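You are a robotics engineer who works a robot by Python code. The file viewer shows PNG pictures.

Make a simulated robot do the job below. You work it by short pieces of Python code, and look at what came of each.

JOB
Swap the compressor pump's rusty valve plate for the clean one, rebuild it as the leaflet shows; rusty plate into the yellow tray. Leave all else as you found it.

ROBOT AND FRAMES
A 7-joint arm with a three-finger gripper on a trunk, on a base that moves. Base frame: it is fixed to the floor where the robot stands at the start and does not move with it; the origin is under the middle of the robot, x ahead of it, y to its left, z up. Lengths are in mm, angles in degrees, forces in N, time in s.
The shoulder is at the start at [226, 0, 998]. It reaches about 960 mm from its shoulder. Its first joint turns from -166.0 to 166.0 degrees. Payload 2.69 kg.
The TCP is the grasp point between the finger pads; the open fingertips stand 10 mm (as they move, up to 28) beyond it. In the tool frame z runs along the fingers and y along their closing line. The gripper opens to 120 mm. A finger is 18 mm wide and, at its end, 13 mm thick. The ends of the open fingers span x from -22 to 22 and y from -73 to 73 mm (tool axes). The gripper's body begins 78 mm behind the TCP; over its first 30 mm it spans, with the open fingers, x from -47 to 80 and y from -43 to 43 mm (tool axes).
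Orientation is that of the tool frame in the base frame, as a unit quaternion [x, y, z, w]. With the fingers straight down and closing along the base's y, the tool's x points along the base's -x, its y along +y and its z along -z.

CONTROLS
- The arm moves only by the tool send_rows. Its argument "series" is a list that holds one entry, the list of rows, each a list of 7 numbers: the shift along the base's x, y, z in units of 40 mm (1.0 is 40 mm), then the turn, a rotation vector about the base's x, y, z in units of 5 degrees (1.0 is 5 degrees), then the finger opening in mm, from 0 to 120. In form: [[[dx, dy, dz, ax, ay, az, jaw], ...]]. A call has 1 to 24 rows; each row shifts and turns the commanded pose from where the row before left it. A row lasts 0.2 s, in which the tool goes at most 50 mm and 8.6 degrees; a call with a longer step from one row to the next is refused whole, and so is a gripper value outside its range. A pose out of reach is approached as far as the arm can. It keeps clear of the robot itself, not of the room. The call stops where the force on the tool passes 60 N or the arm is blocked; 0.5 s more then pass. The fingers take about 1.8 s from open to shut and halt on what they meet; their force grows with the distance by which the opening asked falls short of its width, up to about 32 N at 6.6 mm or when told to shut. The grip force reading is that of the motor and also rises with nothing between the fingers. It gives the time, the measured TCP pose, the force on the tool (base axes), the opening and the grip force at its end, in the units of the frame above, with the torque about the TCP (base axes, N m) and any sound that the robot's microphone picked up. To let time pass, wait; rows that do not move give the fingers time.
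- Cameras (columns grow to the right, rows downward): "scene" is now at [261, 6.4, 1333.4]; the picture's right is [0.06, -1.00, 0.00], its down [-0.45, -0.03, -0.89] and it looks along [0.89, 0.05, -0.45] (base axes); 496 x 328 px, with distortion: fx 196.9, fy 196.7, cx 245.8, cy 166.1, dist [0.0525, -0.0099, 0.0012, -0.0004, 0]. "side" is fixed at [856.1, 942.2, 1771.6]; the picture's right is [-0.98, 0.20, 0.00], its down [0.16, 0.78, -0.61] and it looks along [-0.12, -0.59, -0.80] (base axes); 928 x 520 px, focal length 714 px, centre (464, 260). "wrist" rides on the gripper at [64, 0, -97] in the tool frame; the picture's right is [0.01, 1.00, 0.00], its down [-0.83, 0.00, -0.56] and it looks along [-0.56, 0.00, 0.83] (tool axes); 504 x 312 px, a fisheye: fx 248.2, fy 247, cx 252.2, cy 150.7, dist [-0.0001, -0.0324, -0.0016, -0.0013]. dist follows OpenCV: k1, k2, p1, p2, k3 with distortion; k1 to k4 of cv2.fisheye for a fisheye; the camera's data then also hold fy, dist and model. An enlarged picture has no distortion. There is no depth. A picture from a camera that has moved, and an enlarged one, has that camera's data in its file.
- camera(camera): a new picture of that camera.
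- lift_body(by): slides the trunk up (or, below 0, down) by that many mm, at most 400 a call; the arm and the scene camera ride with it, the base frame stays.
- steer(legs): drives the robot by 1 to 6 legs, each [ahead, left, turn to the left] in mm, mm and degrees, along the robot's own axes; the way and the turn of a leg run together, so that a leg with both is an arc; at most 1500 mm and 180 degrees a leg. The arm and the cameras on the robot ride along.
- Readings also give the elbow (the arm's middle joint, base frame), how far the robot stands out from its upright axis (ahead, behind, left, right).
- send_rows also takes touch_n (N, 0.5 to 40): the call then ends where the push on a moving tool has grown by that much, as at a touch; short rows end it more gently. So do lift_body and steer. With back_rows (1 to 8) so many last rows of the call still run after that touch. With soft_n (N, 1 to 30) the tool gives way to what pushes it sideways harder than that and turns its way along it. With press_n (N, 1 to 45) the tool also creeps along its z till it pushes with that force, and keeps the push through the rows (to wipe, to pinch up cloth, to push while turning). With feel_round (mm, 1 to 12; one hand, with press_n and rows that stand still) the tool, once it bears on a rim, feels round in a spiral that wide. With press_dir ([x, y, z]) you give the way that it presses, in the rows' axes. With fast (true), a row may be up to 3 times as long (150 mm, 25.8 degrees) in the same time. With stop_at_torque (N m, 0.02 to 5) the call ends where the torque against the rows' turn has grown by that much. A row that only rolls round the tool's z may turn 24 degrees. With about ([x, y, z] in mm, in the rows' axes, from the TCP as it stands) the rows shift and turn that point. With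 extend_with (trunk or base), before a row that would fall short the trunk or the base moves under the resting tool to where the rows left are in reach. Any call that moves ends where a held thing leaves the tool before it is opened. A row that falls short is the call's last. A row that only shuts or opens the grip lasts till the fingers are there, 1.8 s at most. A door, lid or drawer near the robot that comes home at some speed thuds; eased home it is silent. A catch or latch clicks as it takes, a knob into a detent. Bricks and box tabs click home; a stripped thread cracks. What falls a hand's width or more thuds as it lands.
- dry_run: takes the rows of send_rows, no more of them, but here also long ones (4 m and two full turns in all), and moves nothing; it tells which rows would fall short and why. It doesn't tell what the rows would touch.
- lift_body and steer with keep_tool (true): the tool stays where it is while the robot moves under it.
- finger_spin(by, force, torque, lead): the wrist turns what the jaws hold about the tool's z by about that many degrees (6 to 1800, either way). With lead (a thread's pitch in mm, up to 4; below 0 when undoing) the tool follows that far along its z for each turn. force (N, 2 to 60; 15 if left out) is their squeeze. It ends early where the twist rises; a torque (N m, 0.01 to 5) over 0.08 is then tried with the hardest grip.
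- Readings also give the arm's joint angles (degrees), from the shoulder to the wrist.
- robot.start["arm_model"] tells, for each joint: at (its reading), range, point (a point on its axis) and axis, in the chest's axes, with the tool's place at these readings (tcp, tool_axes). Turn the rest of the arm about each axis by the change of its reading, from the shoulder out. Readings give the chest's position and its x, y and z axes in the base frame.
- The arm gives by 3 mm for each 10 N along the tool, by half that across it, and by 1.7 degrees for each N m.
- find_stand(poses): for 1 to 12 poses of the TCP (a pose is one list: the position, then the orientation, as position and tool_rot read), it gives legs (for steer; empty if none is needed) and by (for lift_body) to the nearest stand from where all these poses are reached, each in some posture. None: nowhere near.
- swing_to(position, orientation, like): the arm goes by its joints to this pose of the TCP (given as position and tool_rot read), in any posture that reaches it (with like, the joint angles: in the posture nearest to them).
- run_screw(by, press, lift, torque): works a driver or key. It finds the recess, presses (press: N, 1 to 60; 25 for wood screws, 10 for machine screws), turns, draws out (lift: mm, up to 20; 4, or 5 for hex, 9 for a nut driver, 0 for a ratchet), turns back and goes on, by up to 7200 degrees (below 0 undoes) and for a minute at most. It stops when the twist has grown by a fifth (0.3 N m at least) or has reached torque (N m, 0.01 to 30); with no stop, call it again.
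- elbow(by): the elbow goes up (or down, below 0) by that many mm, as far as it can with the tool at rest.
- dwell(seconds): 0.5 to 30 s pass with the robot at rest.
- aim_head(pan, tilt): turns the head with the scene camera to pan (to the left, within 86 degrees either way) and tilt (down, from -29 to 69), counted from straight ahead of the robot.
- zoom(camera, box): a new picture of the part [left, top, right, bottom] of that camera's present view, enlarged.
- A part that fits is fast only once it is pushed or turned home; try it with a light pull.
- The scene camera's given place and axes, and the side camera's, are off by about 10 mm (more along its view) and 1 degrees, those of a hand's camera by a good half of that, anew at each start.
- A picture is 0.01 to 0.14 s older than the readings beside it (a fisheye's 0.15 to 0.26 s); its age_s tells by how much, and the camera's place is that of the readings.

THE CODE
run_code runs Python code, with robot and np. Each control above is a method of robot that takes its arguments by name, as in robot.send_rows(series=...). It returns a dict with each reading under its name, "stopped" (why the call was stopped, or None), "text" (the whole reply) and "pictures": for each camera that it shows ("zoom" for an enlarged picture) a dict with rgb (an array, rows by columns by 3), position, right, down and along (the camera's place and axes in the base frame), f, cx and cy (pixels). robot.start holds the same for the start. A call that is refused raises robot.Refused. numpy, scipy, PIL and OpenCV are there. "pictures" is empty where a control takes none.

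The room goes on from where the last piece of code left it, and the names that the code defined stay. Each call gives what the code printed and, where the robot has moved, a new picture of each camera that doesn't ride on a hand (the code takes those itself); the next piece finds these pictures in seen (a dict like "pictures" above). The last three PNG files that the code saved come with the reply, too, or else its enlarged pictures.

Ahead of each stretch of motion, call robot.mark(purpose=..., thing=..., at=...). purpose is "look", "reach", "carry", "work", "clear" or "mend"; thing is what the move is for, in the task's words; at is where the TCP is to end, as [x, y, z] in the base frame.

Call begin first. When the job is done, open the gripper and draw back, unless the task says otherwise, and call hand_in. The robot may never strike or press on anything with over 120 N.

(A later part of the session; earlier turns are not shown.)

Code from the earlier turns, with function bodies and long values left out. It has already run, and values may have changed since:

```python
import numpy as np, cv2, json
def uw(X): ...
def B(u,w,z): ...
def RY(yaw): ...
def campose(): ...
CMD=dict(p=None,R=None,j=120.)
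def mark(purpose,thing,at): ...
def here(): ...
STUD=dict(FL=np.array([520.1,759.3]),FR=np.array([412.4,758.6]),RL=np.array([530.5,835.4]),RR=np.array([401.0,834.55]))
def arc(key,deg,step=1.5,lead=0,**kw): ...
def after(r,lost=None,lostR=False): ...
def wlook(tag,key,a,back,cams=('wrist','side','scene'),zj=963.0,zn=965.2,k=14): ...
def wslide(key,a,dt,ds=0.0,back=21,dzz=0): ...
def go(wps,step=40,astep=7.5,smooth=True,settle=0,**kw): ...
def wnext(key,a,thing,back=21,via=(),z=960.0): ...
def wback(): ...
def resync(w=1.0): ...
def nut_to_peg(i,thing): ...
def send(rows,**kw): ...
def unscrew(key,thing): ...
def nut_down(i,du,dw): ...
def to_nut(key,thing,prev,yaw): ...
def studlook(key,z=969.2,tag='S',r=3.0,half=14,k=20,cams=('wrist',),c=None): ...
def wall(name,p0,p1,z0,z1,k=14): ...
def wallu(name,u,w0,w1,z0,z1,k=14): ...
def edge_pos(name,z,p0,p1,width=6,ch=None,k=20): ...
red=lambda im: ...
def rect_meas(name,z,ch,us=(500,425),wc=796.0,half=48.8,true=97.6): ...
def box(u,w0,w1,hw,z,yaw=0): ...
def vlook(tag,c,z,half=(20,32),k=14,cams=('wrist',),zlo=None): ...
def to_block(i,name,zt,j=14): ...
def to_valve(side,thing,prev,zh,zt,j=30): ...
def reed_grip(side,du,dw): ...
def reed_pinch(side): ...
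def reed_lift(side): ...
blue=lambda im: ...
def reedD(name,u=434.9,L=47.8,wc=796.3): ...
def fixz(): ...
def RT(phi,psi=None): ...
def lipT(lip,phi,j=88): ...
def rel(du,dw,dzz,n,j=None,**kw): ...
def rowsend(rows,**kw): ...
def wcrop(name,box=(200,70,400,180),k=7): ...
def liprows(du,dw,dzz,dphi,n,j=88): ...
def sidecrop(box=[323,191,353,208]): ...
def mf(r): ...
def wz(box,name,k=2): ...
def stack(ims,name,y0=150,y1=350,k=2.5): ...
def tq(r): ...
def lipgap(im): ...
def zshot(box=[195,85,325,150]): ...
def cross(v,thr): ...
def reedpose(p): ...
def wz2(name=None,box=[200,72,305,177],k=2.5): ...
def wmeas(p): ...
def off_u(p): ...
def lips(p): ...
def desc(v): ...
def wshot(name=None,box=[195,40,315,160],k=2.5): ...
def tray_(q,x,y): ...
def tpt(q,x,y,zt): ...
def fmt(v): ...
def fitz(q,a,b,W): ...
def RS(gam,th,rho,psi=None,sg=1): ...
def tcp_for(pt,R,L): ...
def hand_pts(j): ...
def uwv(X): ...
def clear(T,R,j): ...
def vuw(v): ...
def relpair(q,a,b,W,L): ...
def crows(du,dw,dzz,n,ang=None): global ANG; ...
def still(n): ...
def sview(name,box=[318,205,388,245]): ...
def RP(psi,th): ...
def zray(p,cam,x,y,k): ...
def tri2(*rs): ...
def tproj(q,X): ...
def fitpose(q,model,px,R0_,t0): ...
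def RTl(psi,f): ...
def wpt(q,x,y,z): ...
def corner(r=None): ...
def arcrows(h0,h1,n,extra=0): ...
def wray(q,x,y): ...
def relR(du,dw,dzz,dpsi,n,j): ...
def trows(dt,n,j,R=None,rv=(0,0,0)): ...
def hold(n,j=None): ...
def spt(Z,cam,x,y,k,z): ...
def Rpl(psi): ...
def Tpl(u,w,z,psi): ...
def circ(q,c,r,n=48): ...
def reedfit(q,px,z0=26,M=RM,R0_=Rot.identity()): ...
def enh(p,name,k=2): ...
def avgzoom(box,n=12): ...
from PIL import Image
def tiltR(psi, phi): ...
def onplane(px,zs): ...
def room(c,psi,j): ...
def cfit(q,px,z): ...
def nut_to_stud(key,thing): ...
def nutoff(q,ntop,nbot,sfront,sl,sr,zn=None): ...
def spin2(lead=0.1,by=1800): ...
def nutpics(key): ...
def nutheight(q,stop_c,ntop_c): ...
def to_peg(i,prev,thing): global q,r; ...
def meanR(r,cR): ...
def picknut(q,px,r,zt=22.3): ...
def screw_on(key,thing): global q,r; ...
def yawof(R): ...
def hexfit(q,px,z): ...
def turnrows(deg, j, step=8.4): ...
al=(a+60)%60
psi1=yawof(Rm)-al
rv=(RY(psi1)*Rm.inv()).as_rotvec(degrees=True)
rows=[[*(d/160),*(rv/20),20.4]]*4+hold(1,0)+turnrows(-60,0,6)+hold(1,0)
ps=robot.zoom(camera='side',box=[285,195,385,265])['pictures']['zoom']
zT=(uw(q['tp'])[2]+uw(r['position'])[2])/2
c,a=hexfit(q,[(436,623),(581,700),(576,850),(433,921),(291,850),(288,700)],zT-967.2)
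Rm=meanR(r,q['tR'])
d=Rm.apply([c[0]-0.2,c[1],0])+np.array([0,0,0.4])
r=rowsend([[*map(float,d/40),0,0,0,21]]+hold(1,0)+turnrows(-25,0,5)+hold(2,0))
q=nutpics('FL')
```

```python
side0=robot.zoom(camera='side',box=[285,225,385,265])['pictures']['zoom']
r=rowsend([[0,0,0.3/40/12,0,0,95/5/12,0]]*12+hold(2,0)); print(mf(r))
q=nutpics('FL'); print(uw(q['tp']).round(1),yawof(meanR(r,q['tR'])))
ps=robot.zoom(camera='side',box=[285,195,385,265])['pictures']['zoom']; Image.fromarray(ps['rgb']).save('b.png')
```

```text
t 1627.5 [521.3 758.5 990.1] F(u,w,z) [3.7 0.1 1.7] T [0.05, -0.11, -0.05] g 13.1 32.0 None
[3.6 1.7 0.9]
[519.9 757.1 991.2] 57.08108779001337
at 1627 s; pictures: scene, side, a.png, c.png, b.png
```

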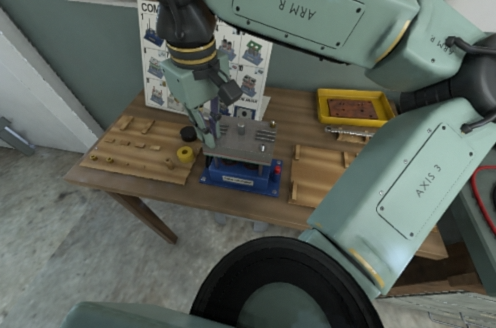

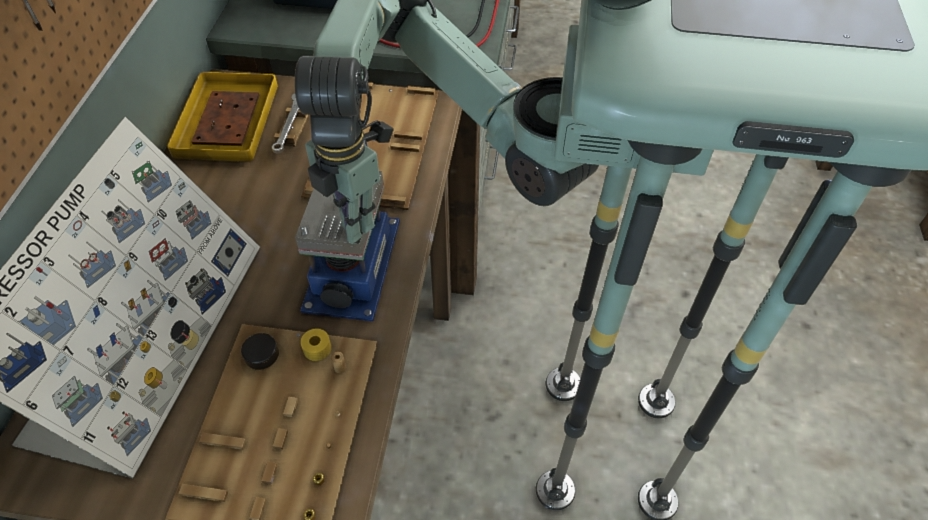

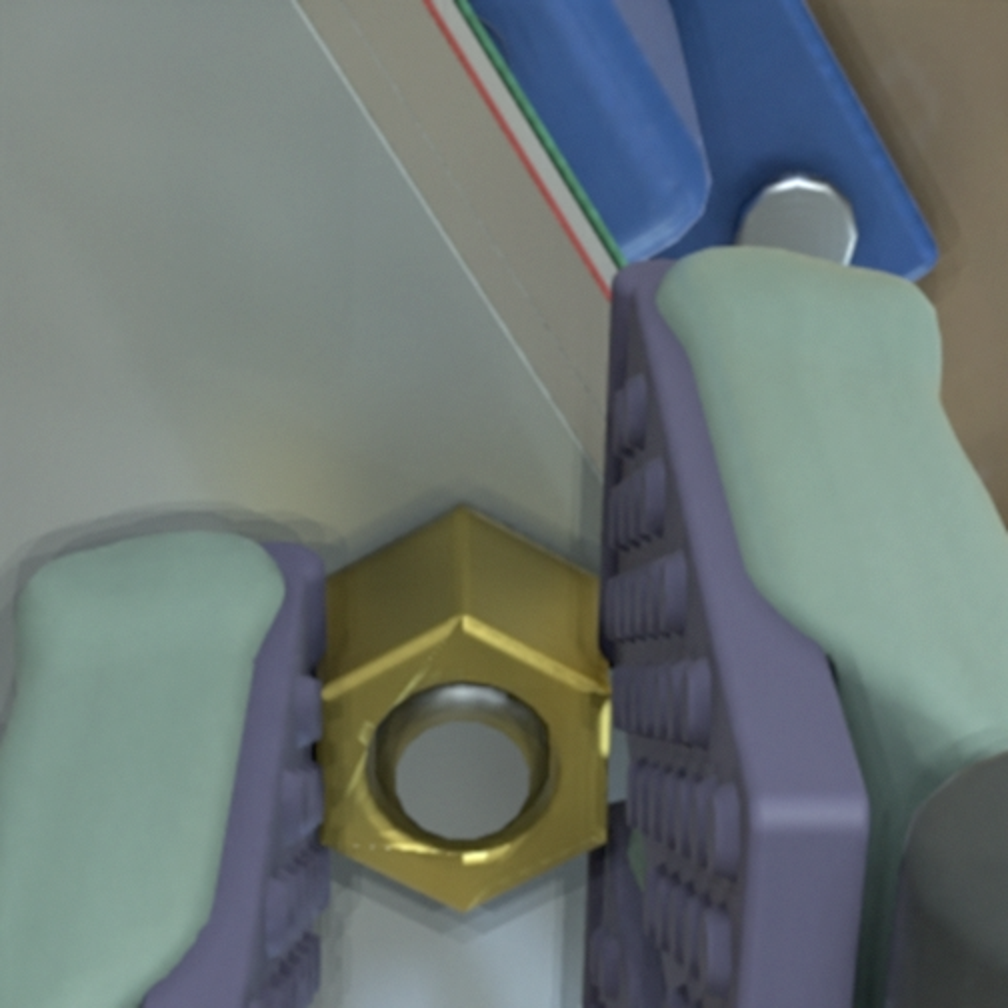

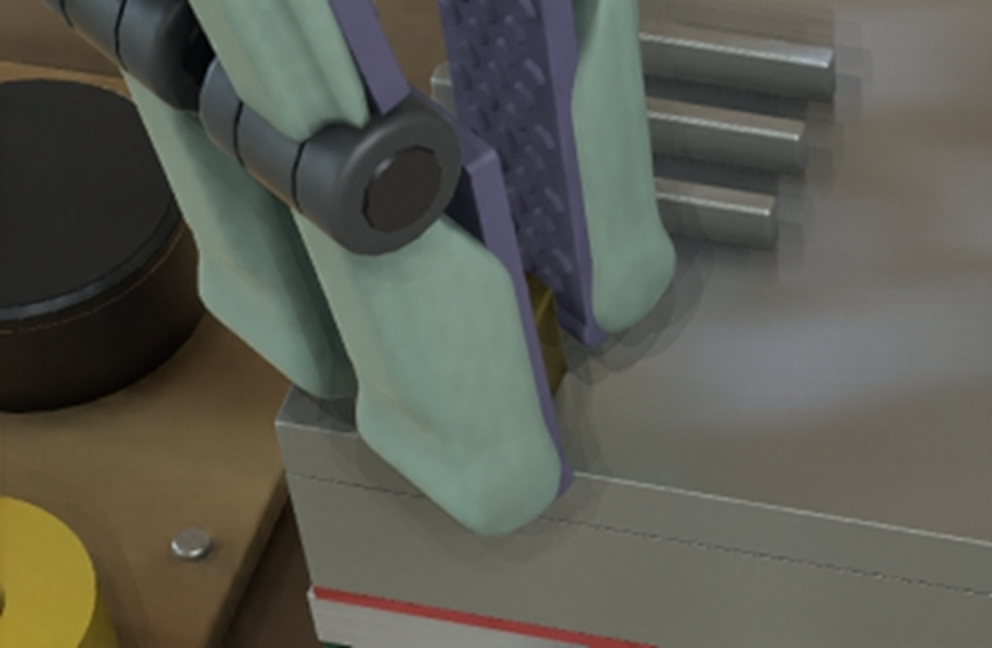

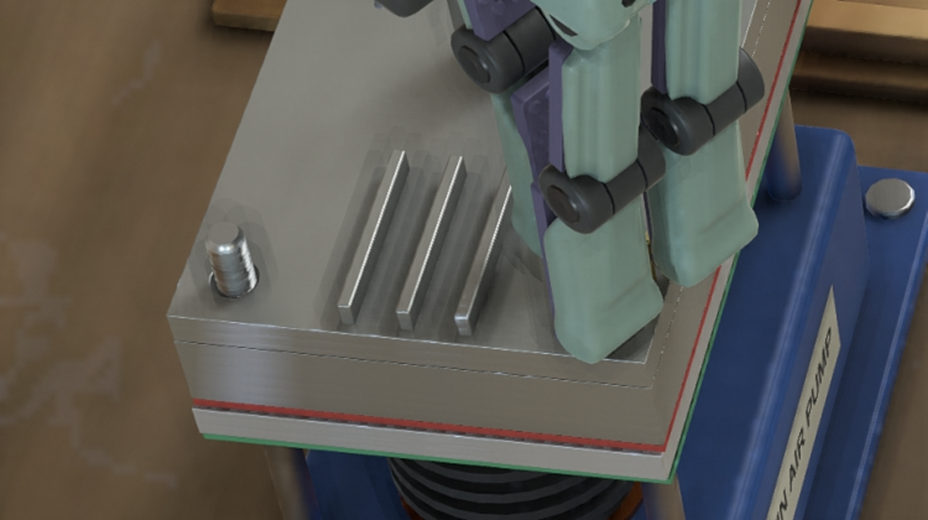

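```python
def sync(r):
    cp,cR=campose(); CMD['p']=(cp+np.array(r['position']))/2; CMD['R']=meanR(r,cR); CMD['j']=r['grip_width']
r=rowsend(hold(1,21)); sync(r); h=here()
mark('mend','nut 1',(*STUD['RR'],988.5))
wps=[((h[0],h[1],1002),None,21,8),((h[0]-15,h[1]+8,1018),25,21,20),((STUD['RR'][0]+8,STUD['RR'][1]-5,1018),-110,21),((*STUD['RR'],1003),-129.4,21,10),((*STUD['RR'],996),-129.4,21,5)]
r=go(wps,astep=8.3,settle=3)
q=nutpics('RR'); print(uw(q['tp']).round(1),yawof(meanR(r,q['tR'])))
ps=robot.zoom(camera='side',box=[285,195,385,265])['pictures']['zoom']; Image.fromarray(ps['rgb']).save('b.png'); sideT=ps['rgb'].copy()
```

```text
t 1628.3 [520.8 758.1 989.9] F(u,w,z) [-0.5 -0.3 -0.5] T [0.0, -0.02, 0.04] g 21.1 0.0 None
t1633.6 read [409.2, 829.1, 1017.3] F [0.0, -0.2, -0.5] T [-0.0, -0.01, 0.02] g 21.1 0.1 J [60, 115, -61, 116, -53, 102, -4]
    est [408.79, 829.27, 1017.43] rot [0.14, -0.04, -109.81] resid [-1.4, 0.3, 1.0] [0.19, 0.15, -0.34]
t1635.5 read [399.6, 836.5, 997.2] F [-0.0, -0.6, -0.1] T [-0.01, 0.03, -0.02] g 21.1 0.1 J [62, 114, -64, 119, -56, 99, 14]
    mean force: [0.05, 0.05, -0.37]
    est [399.63, 835.66, 996.88] rot [0.12, -0.09, -129.55] resid [-0.8, 1.8, 0.4] [0.13, -0.13, 0.07]
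[398.8 836.7 997. ] -129.50224589408242
at 1636 s; pictures: scene, side, a.png, c.png, b.png
```

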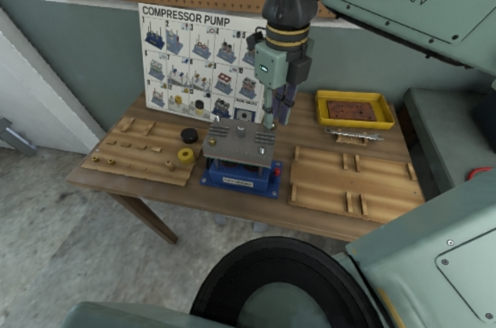

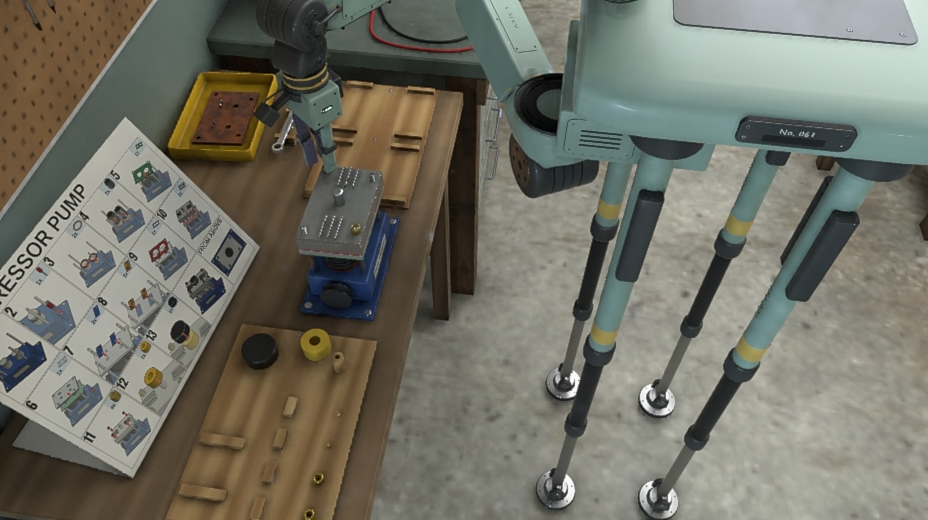

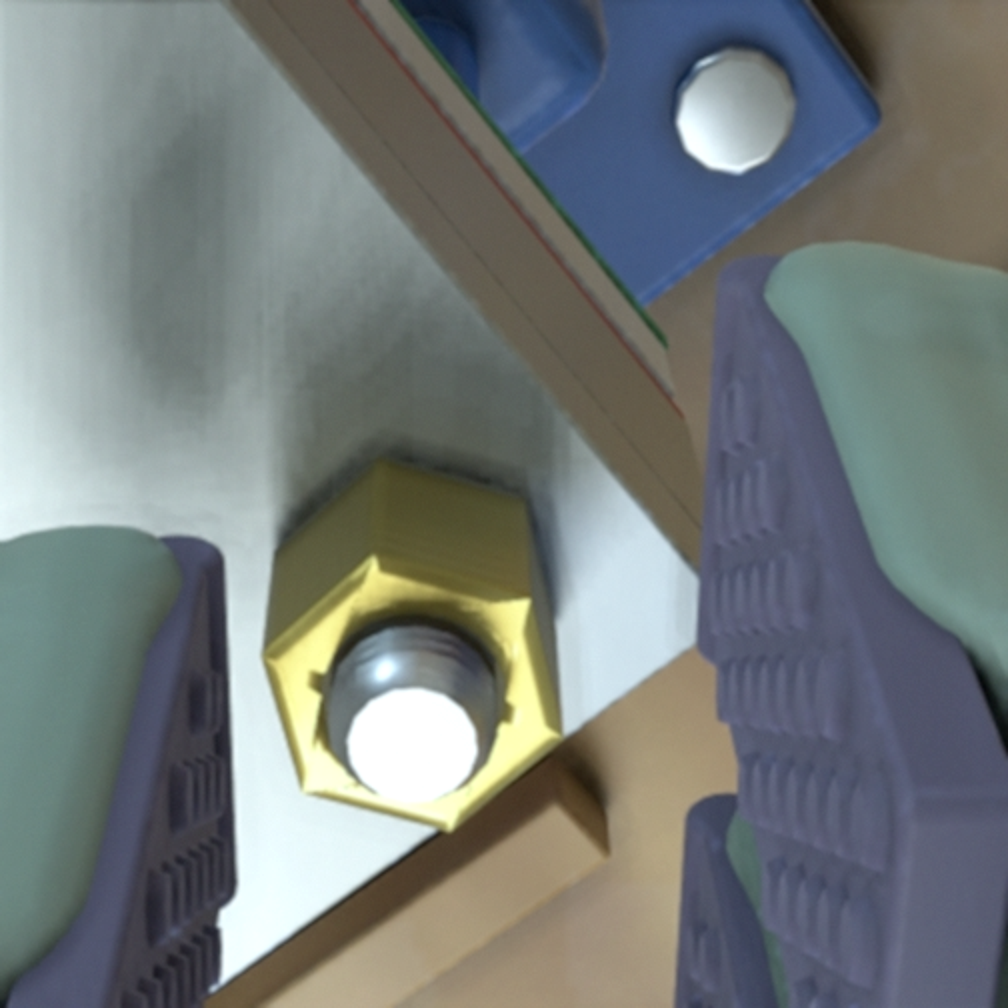

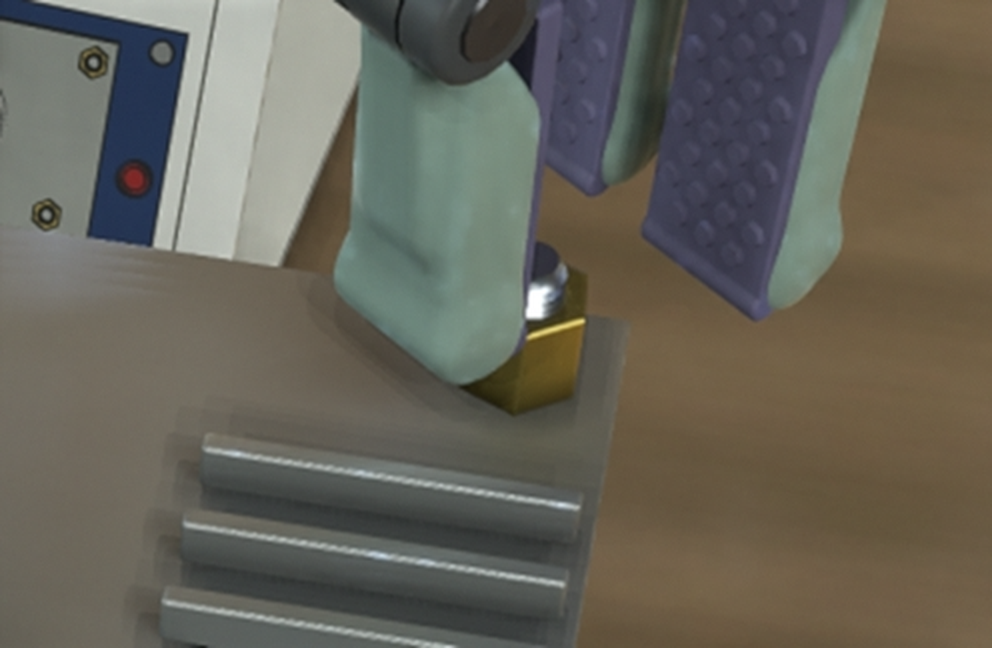

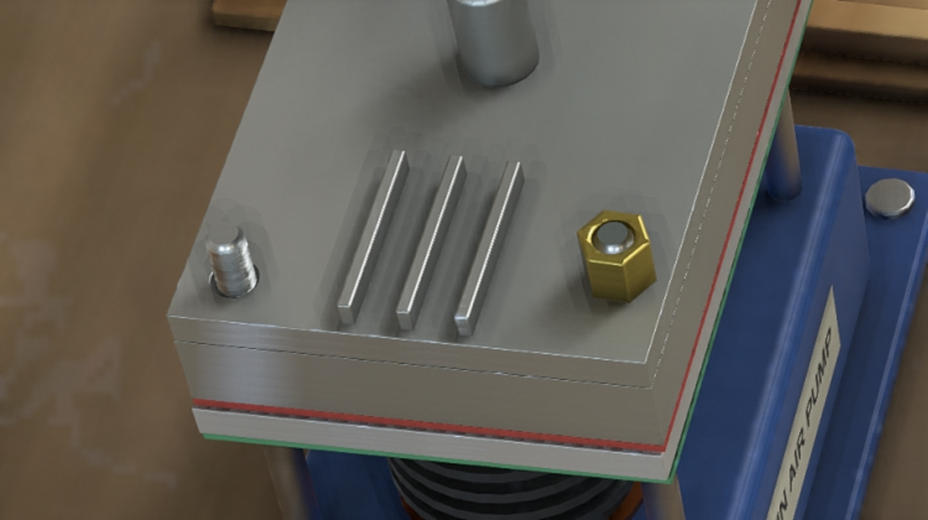

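```python
def grab_nut(q,px,ztop,zgo,r,jopen=21):
    zT=(uw(q['tp'])[2]+uw(r['position'])[2])/2
    c,a=hexfit(q,px,zT-ztop); Rm=meanR(r,q['tR']); psi1=yawof(Rm)-a; print('nut',c.round(2),round(a,1),'psi',round(psi1,1))
    d=Rm.apply(c)-RY(psi1).apply([0.3,0,zgo-ztop]); rv=(RY(psi1)*Rm.inv()).as_rotvec(degrees=True)
    n=int(max(2,np.ceil(np.linalg.norm(rv)/8.3))); dh=np.array([d[0],d[1],d[2]*0.3])
    rows=[[*(dh/40/n),*(rv/5/n),jopen]]*n+rel(0,0,d[2]*0.7,2,jopen)
    CMD['R']=RY(psi1); return [[float(x) for x in w] for w in rows],psi1
rows,psi1=grab_nut(q,[(374,557),(531,599),(563,738),(451,830),(304,790),(263,658)],964.5,988.5,r)
r=rowsend(rows+hold(1,0)+[[0,0,0.4/40/15,0,0,120/5/15,0]]*15)
r=rowsend(hold(2,0)); print(mf(r))
q=nutpics('RR'); print(uw(q['tp']).round(1),yawof(meanR(r,q['tR'])))
ps=robot.zoom(camera='side',box=[285,195,385,265])['pictures']['zoom']; Image.fromarray(ps['rgb']).save('b.png'); side1=ps['rgb'].copy()
```

```text
nut [-1.4 -2.2 32.6] -13.6 psi -115.9
t 1640.6 [401.7 834.8 988.2] F(u,w,z) [ 5.4  4.4 -0.4] T [0.01, -0.17, -0.06] g 13.1 32.3 None
t 1641.0 [401.5 834.7 988.2] F(u,w,z) [4.3 6.5 0.1] T [0.04, -0.15, -0.08] g 13.1 32.3 None
[ 4.6  5.5 -0.1]
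[399.8 834.8 988. ] 3.9676703521033945
at 1641 s; pictures: scene, side, a.png, c.png, b.png
```

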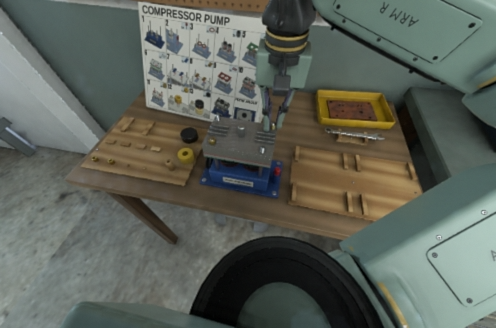

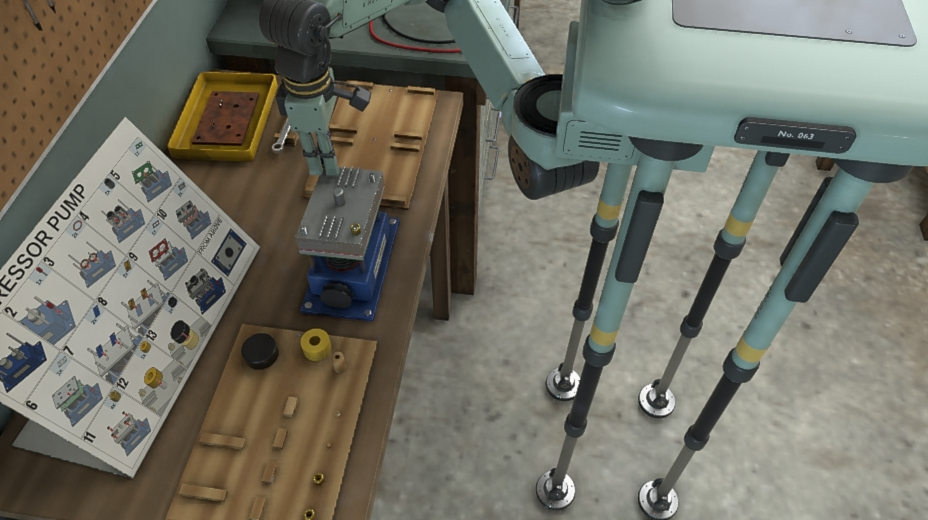

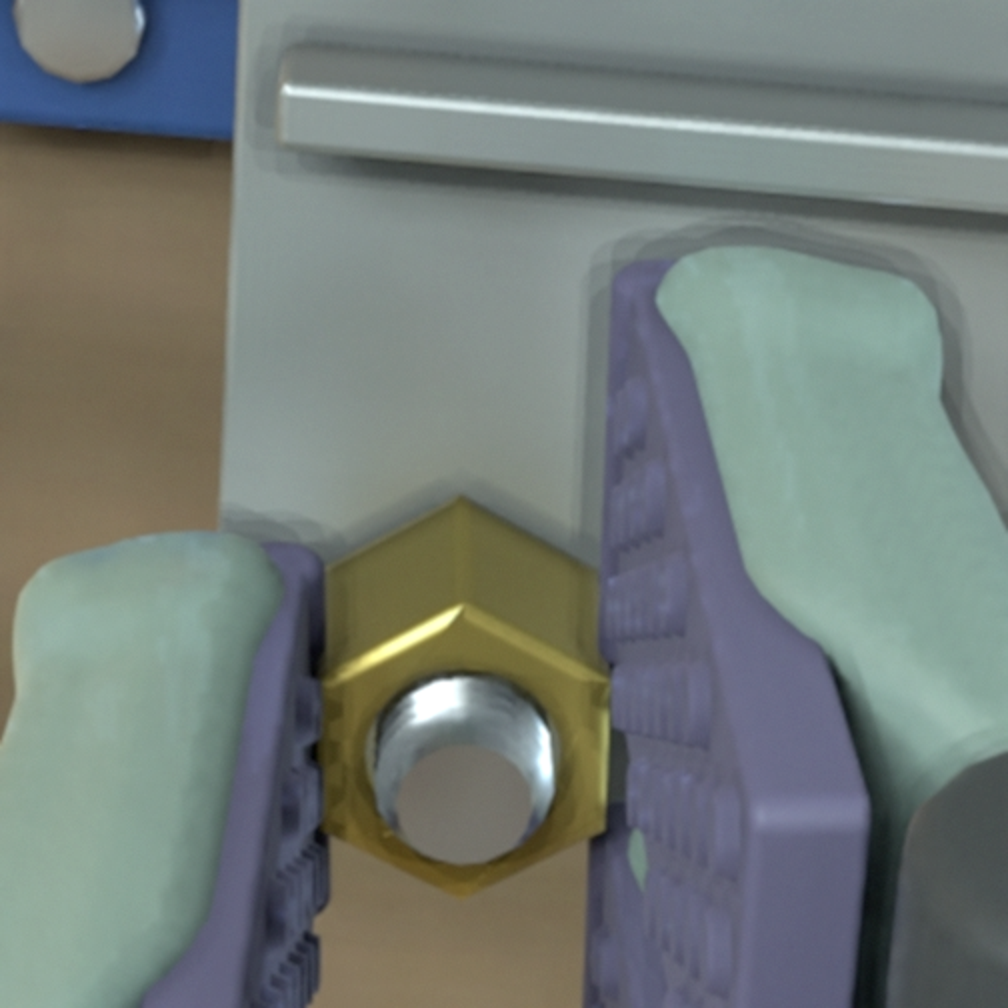

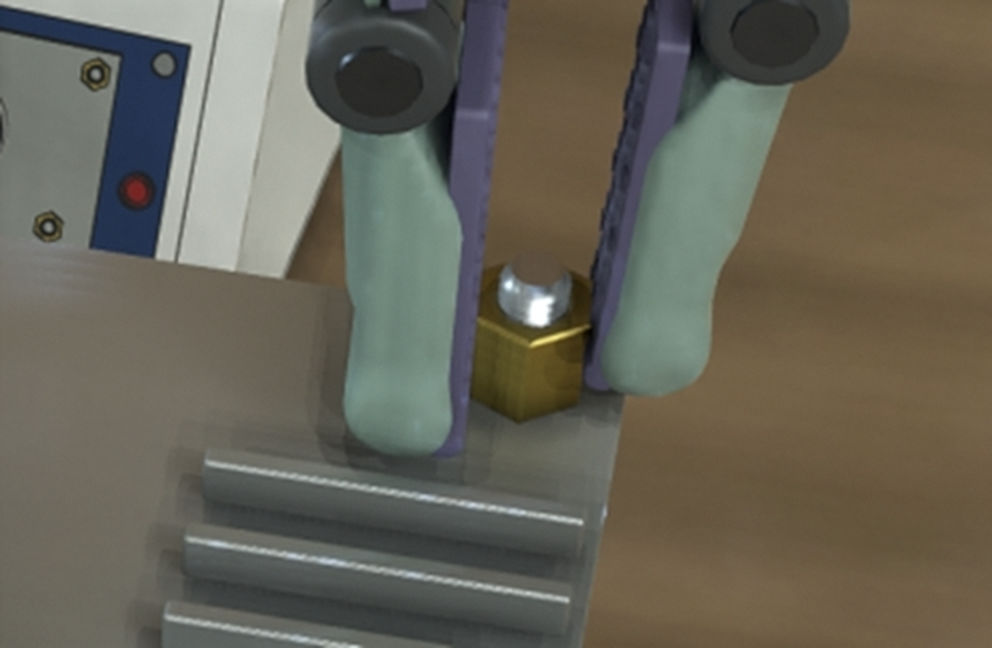

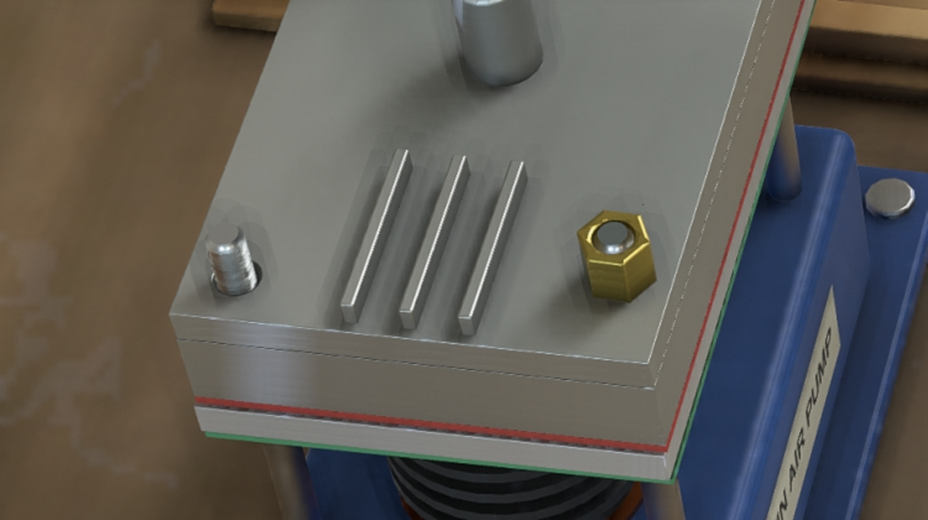

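```python
def pair(sb,cb):
    ps=robot.zoom(camera='side',box=sb)['pictures']['zoom']; Image.fromarray(ps['rgb']).resize((1392,780),Image.LANCZOS).save('a.png')
    pc=robot.zoom(camera='scene',box=cb)['pictures']['zoom']
    Image.fromarray(pc['rgb']).resize((pc['rgb'].shape[1]*3,pc['rgb'].shape[0]*3),Image.LANCZOS).save('b.png'); return ps,pc
ps,pc=pair([290,208,380,262],[198,115,280,172])
ps2=robot.zoom(camera='side',box=[335,160,395,205])['pictures']['zoom']; Image.fromarray(ps2['rgb']).resize((1392,780),Image.LANCZOS).save('c.png')
```

```text
at 1641 s; pictures: a.png, b.png, c.png
```

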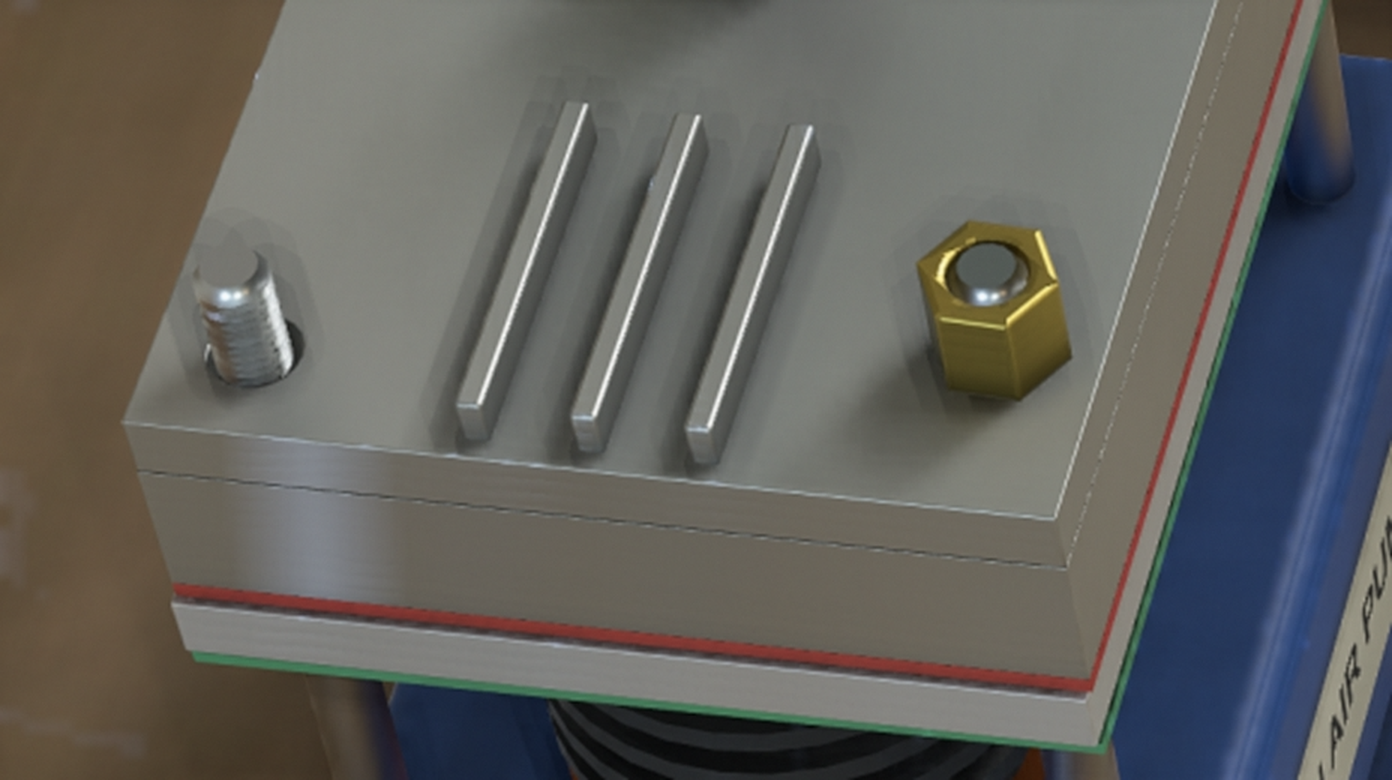

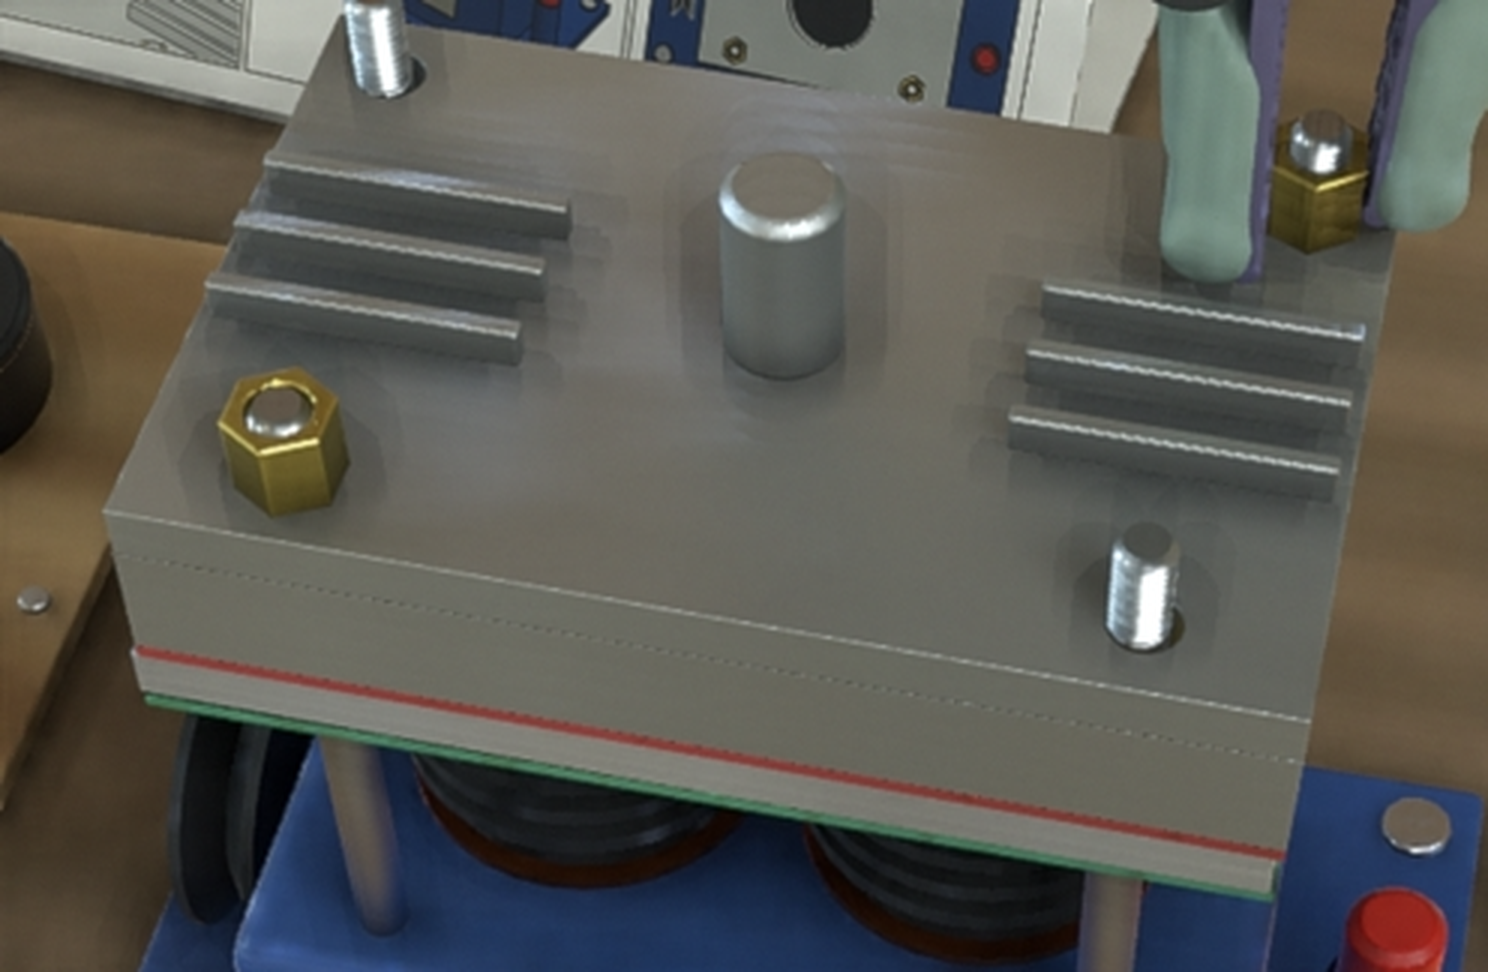

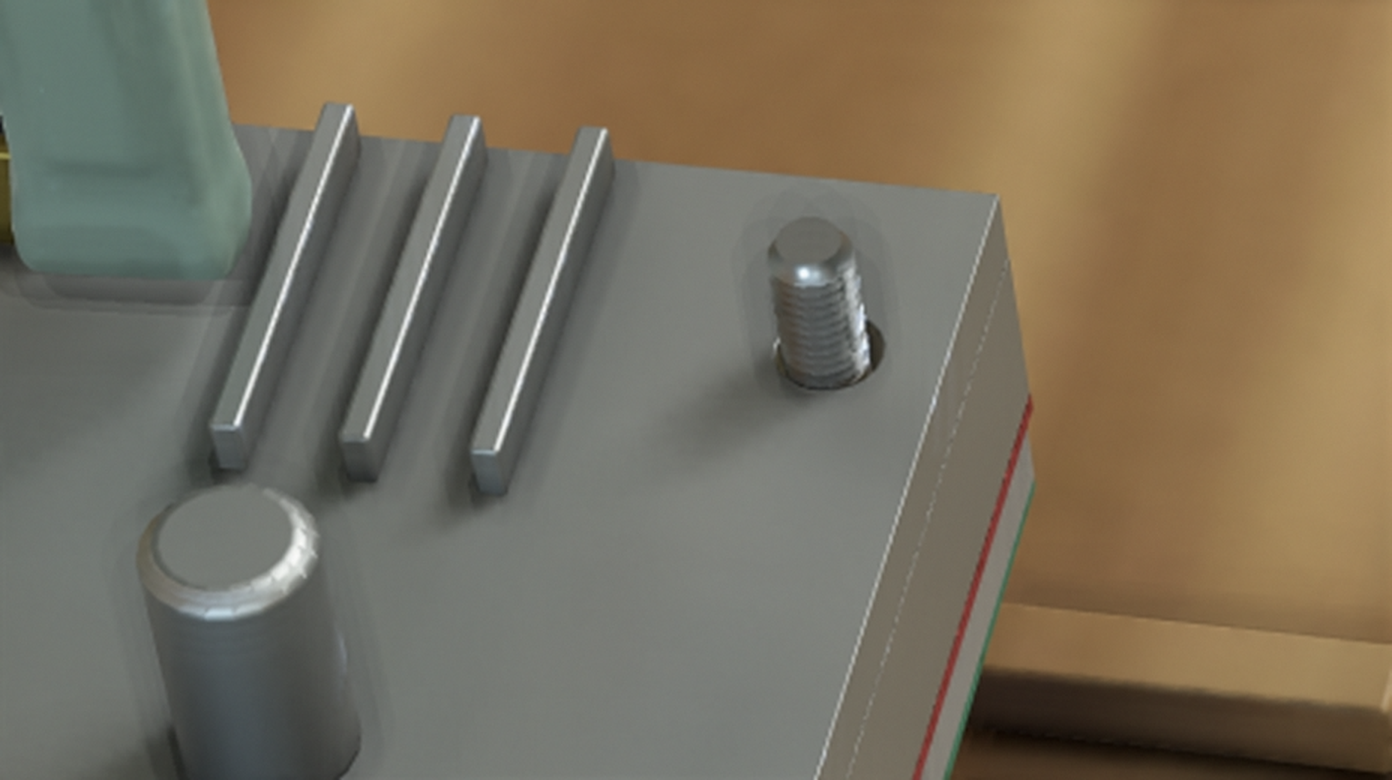

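```python
for n,P,a,b in [('stud FL',ps,(987,266),(276,410)),('head FL',ps,(1054,518),(104,512)),('green FL',ps,(1105,755),(146,703)),('finF left',ps,(712,430),(206,285)),('finF inner',ps,(813,126),(522,333)),('finR left',ps,(481,405),(265,157)),('finR inner',ps,(588,103),(571,209)),
   ('nutFL v',ps,(1059,284),(311,445)),
   ('stud FR',ps2,(810,239),(1146,541)),('head FR',ps2,(997,194),(1311,721)),('finF right',ps2,(606,128),(1338,470)),('finF rin',ps2,(496,451),(1010,417)),('finR right',ps2,(351,104),(1365,335)),('post',ps2,(223,537),(785,180))]:
    X,e=tri2(zray(P,'side',*a,1.5),zray(pc,'scene',*b,3)); print(n,X.round(2),round(e,2))
```

```text
stud FL [520.1 758.8 968.9] 0.41
head FL [541.4 748.6 956.4] 0.16
green FL [542.6 747.4 919. ] 0.03
finF left [538.8 784.  961.5] 0.01
finF inner [496.8 784.3 960.6] 0.3
finR left [538.6 808.2 961.4] 0.25
finR inner [496.6 808.3 959.9] 0.18
nutFL v [516.2 754.6 964.8] 2.06
stud FR [412.4 758.2 969.3] 0.18
head FR [389.8 747.4 953.8] 0.1
finF right [391.5 783.  959.1] 0.02
finF rin [433.  783.4 959.8] 0.1
finR right [391.  807.2 958.5] 0.14
post [464.7 797.7 980.5] 0.19
at 1641 s; pictures: none, as the robot has not moved
```

```python
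z=robot.zoom(camera='scene',box=[205,150,265,185])['pictures']['zoom']; Image.fromarray(np.clip(z['rgb']*1.7,0,255).astype(np.uint8)).resize((z['rgb'].shape[1]*2,z['rgb'].shape[0]*2),Image.LANCZOS).save('a.png')
z=robot.zoom(camera='side',box=[85,150,195,250])['pictures']['zoom']; Image.fromarray(z['rgb']).rotate(-50,expand=True,resample=Image.BICUBIC).save('b.png')
z=robot.zoom(camera='side',box=[300,240,380,290])['pictures']['zoom']; Image.fromarray(np.clip(z['rgb']*1.7,0,255).astype(np.uint8)).save('c.png')
```

```text
at 1641 s; pictures: a.png, b.png, c.png
```

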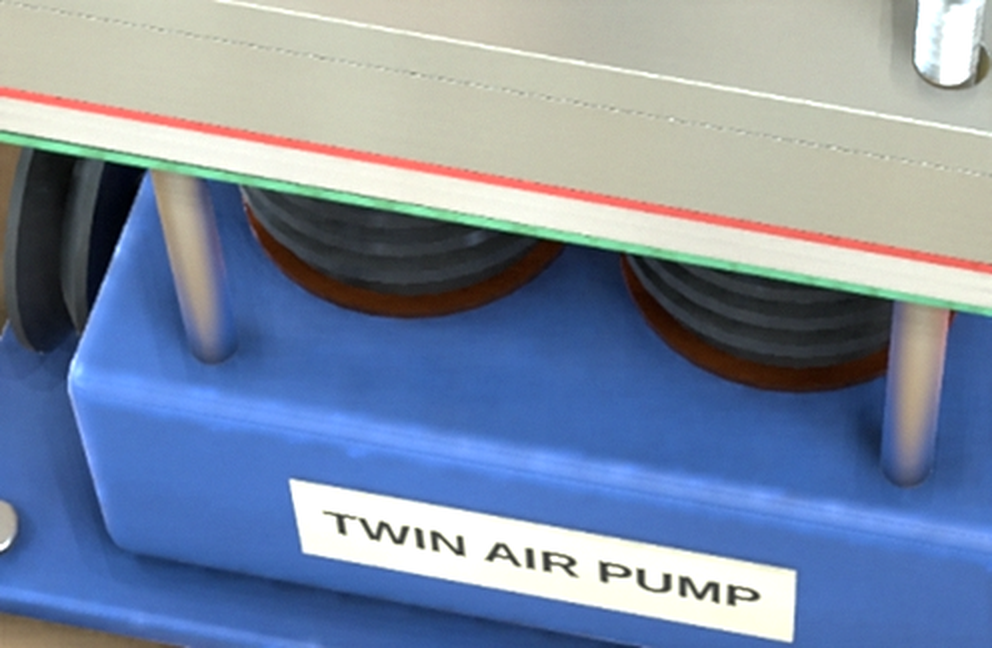

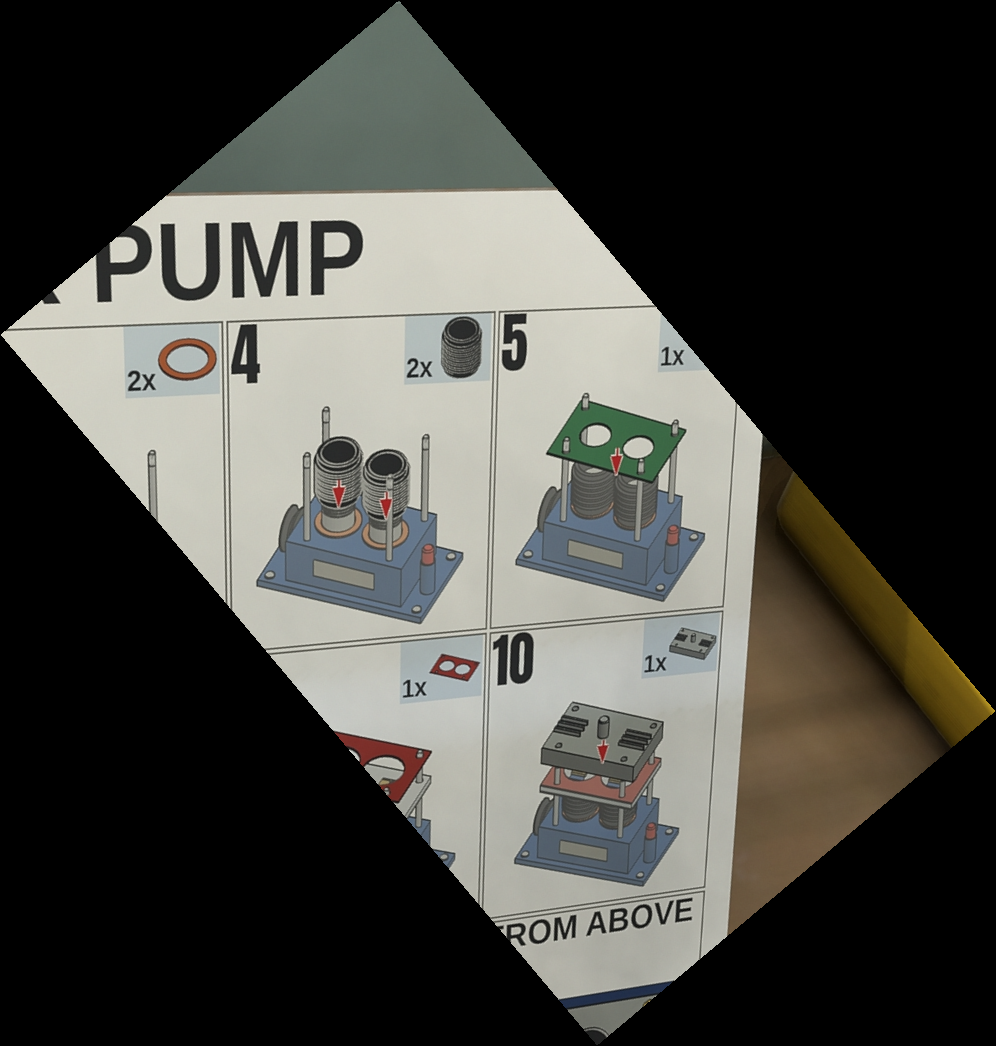

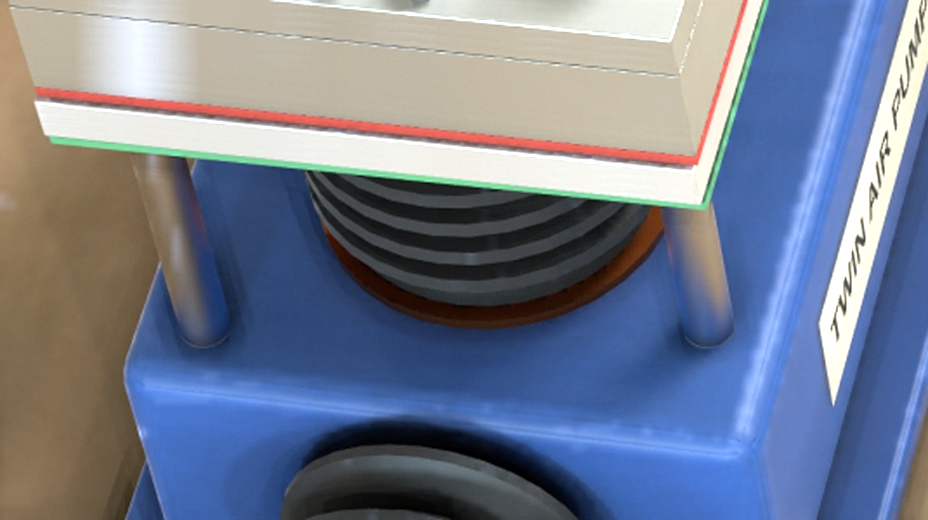

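```python
print(r["joints allow a turn about the tool's z of"] if "joints allow a turn about the tool's z of" in r else r['joint angles'])
d=B(2.2,2.6,0.2)-B(0,0,0)
r=rowsend([[*map(float,d/40/6),0,0,48/5/6,0]]*6+hold(2,0)); print(mf(r))
def stack(name='b.png'):
    ps=robot.zoom(camera='side',box=[285,195,385,265])['pictures']['zoom']; Image.fromarray(ps['rgb']).save(name); return ps
ps=stack(); q=nutpics('RR')
```

```text
[290.0, -60.0]
t 1642.7 [402.  834.6 988.7] F(u,w,z) [-2.2 -2.1  2.9] T [-0.13, 0.0, -0.03] g 13.1 31.6 None
[-3.  -1.3  3.1]
at 1643 s; pictures: scene, side, b.png, a.png, c.png
```

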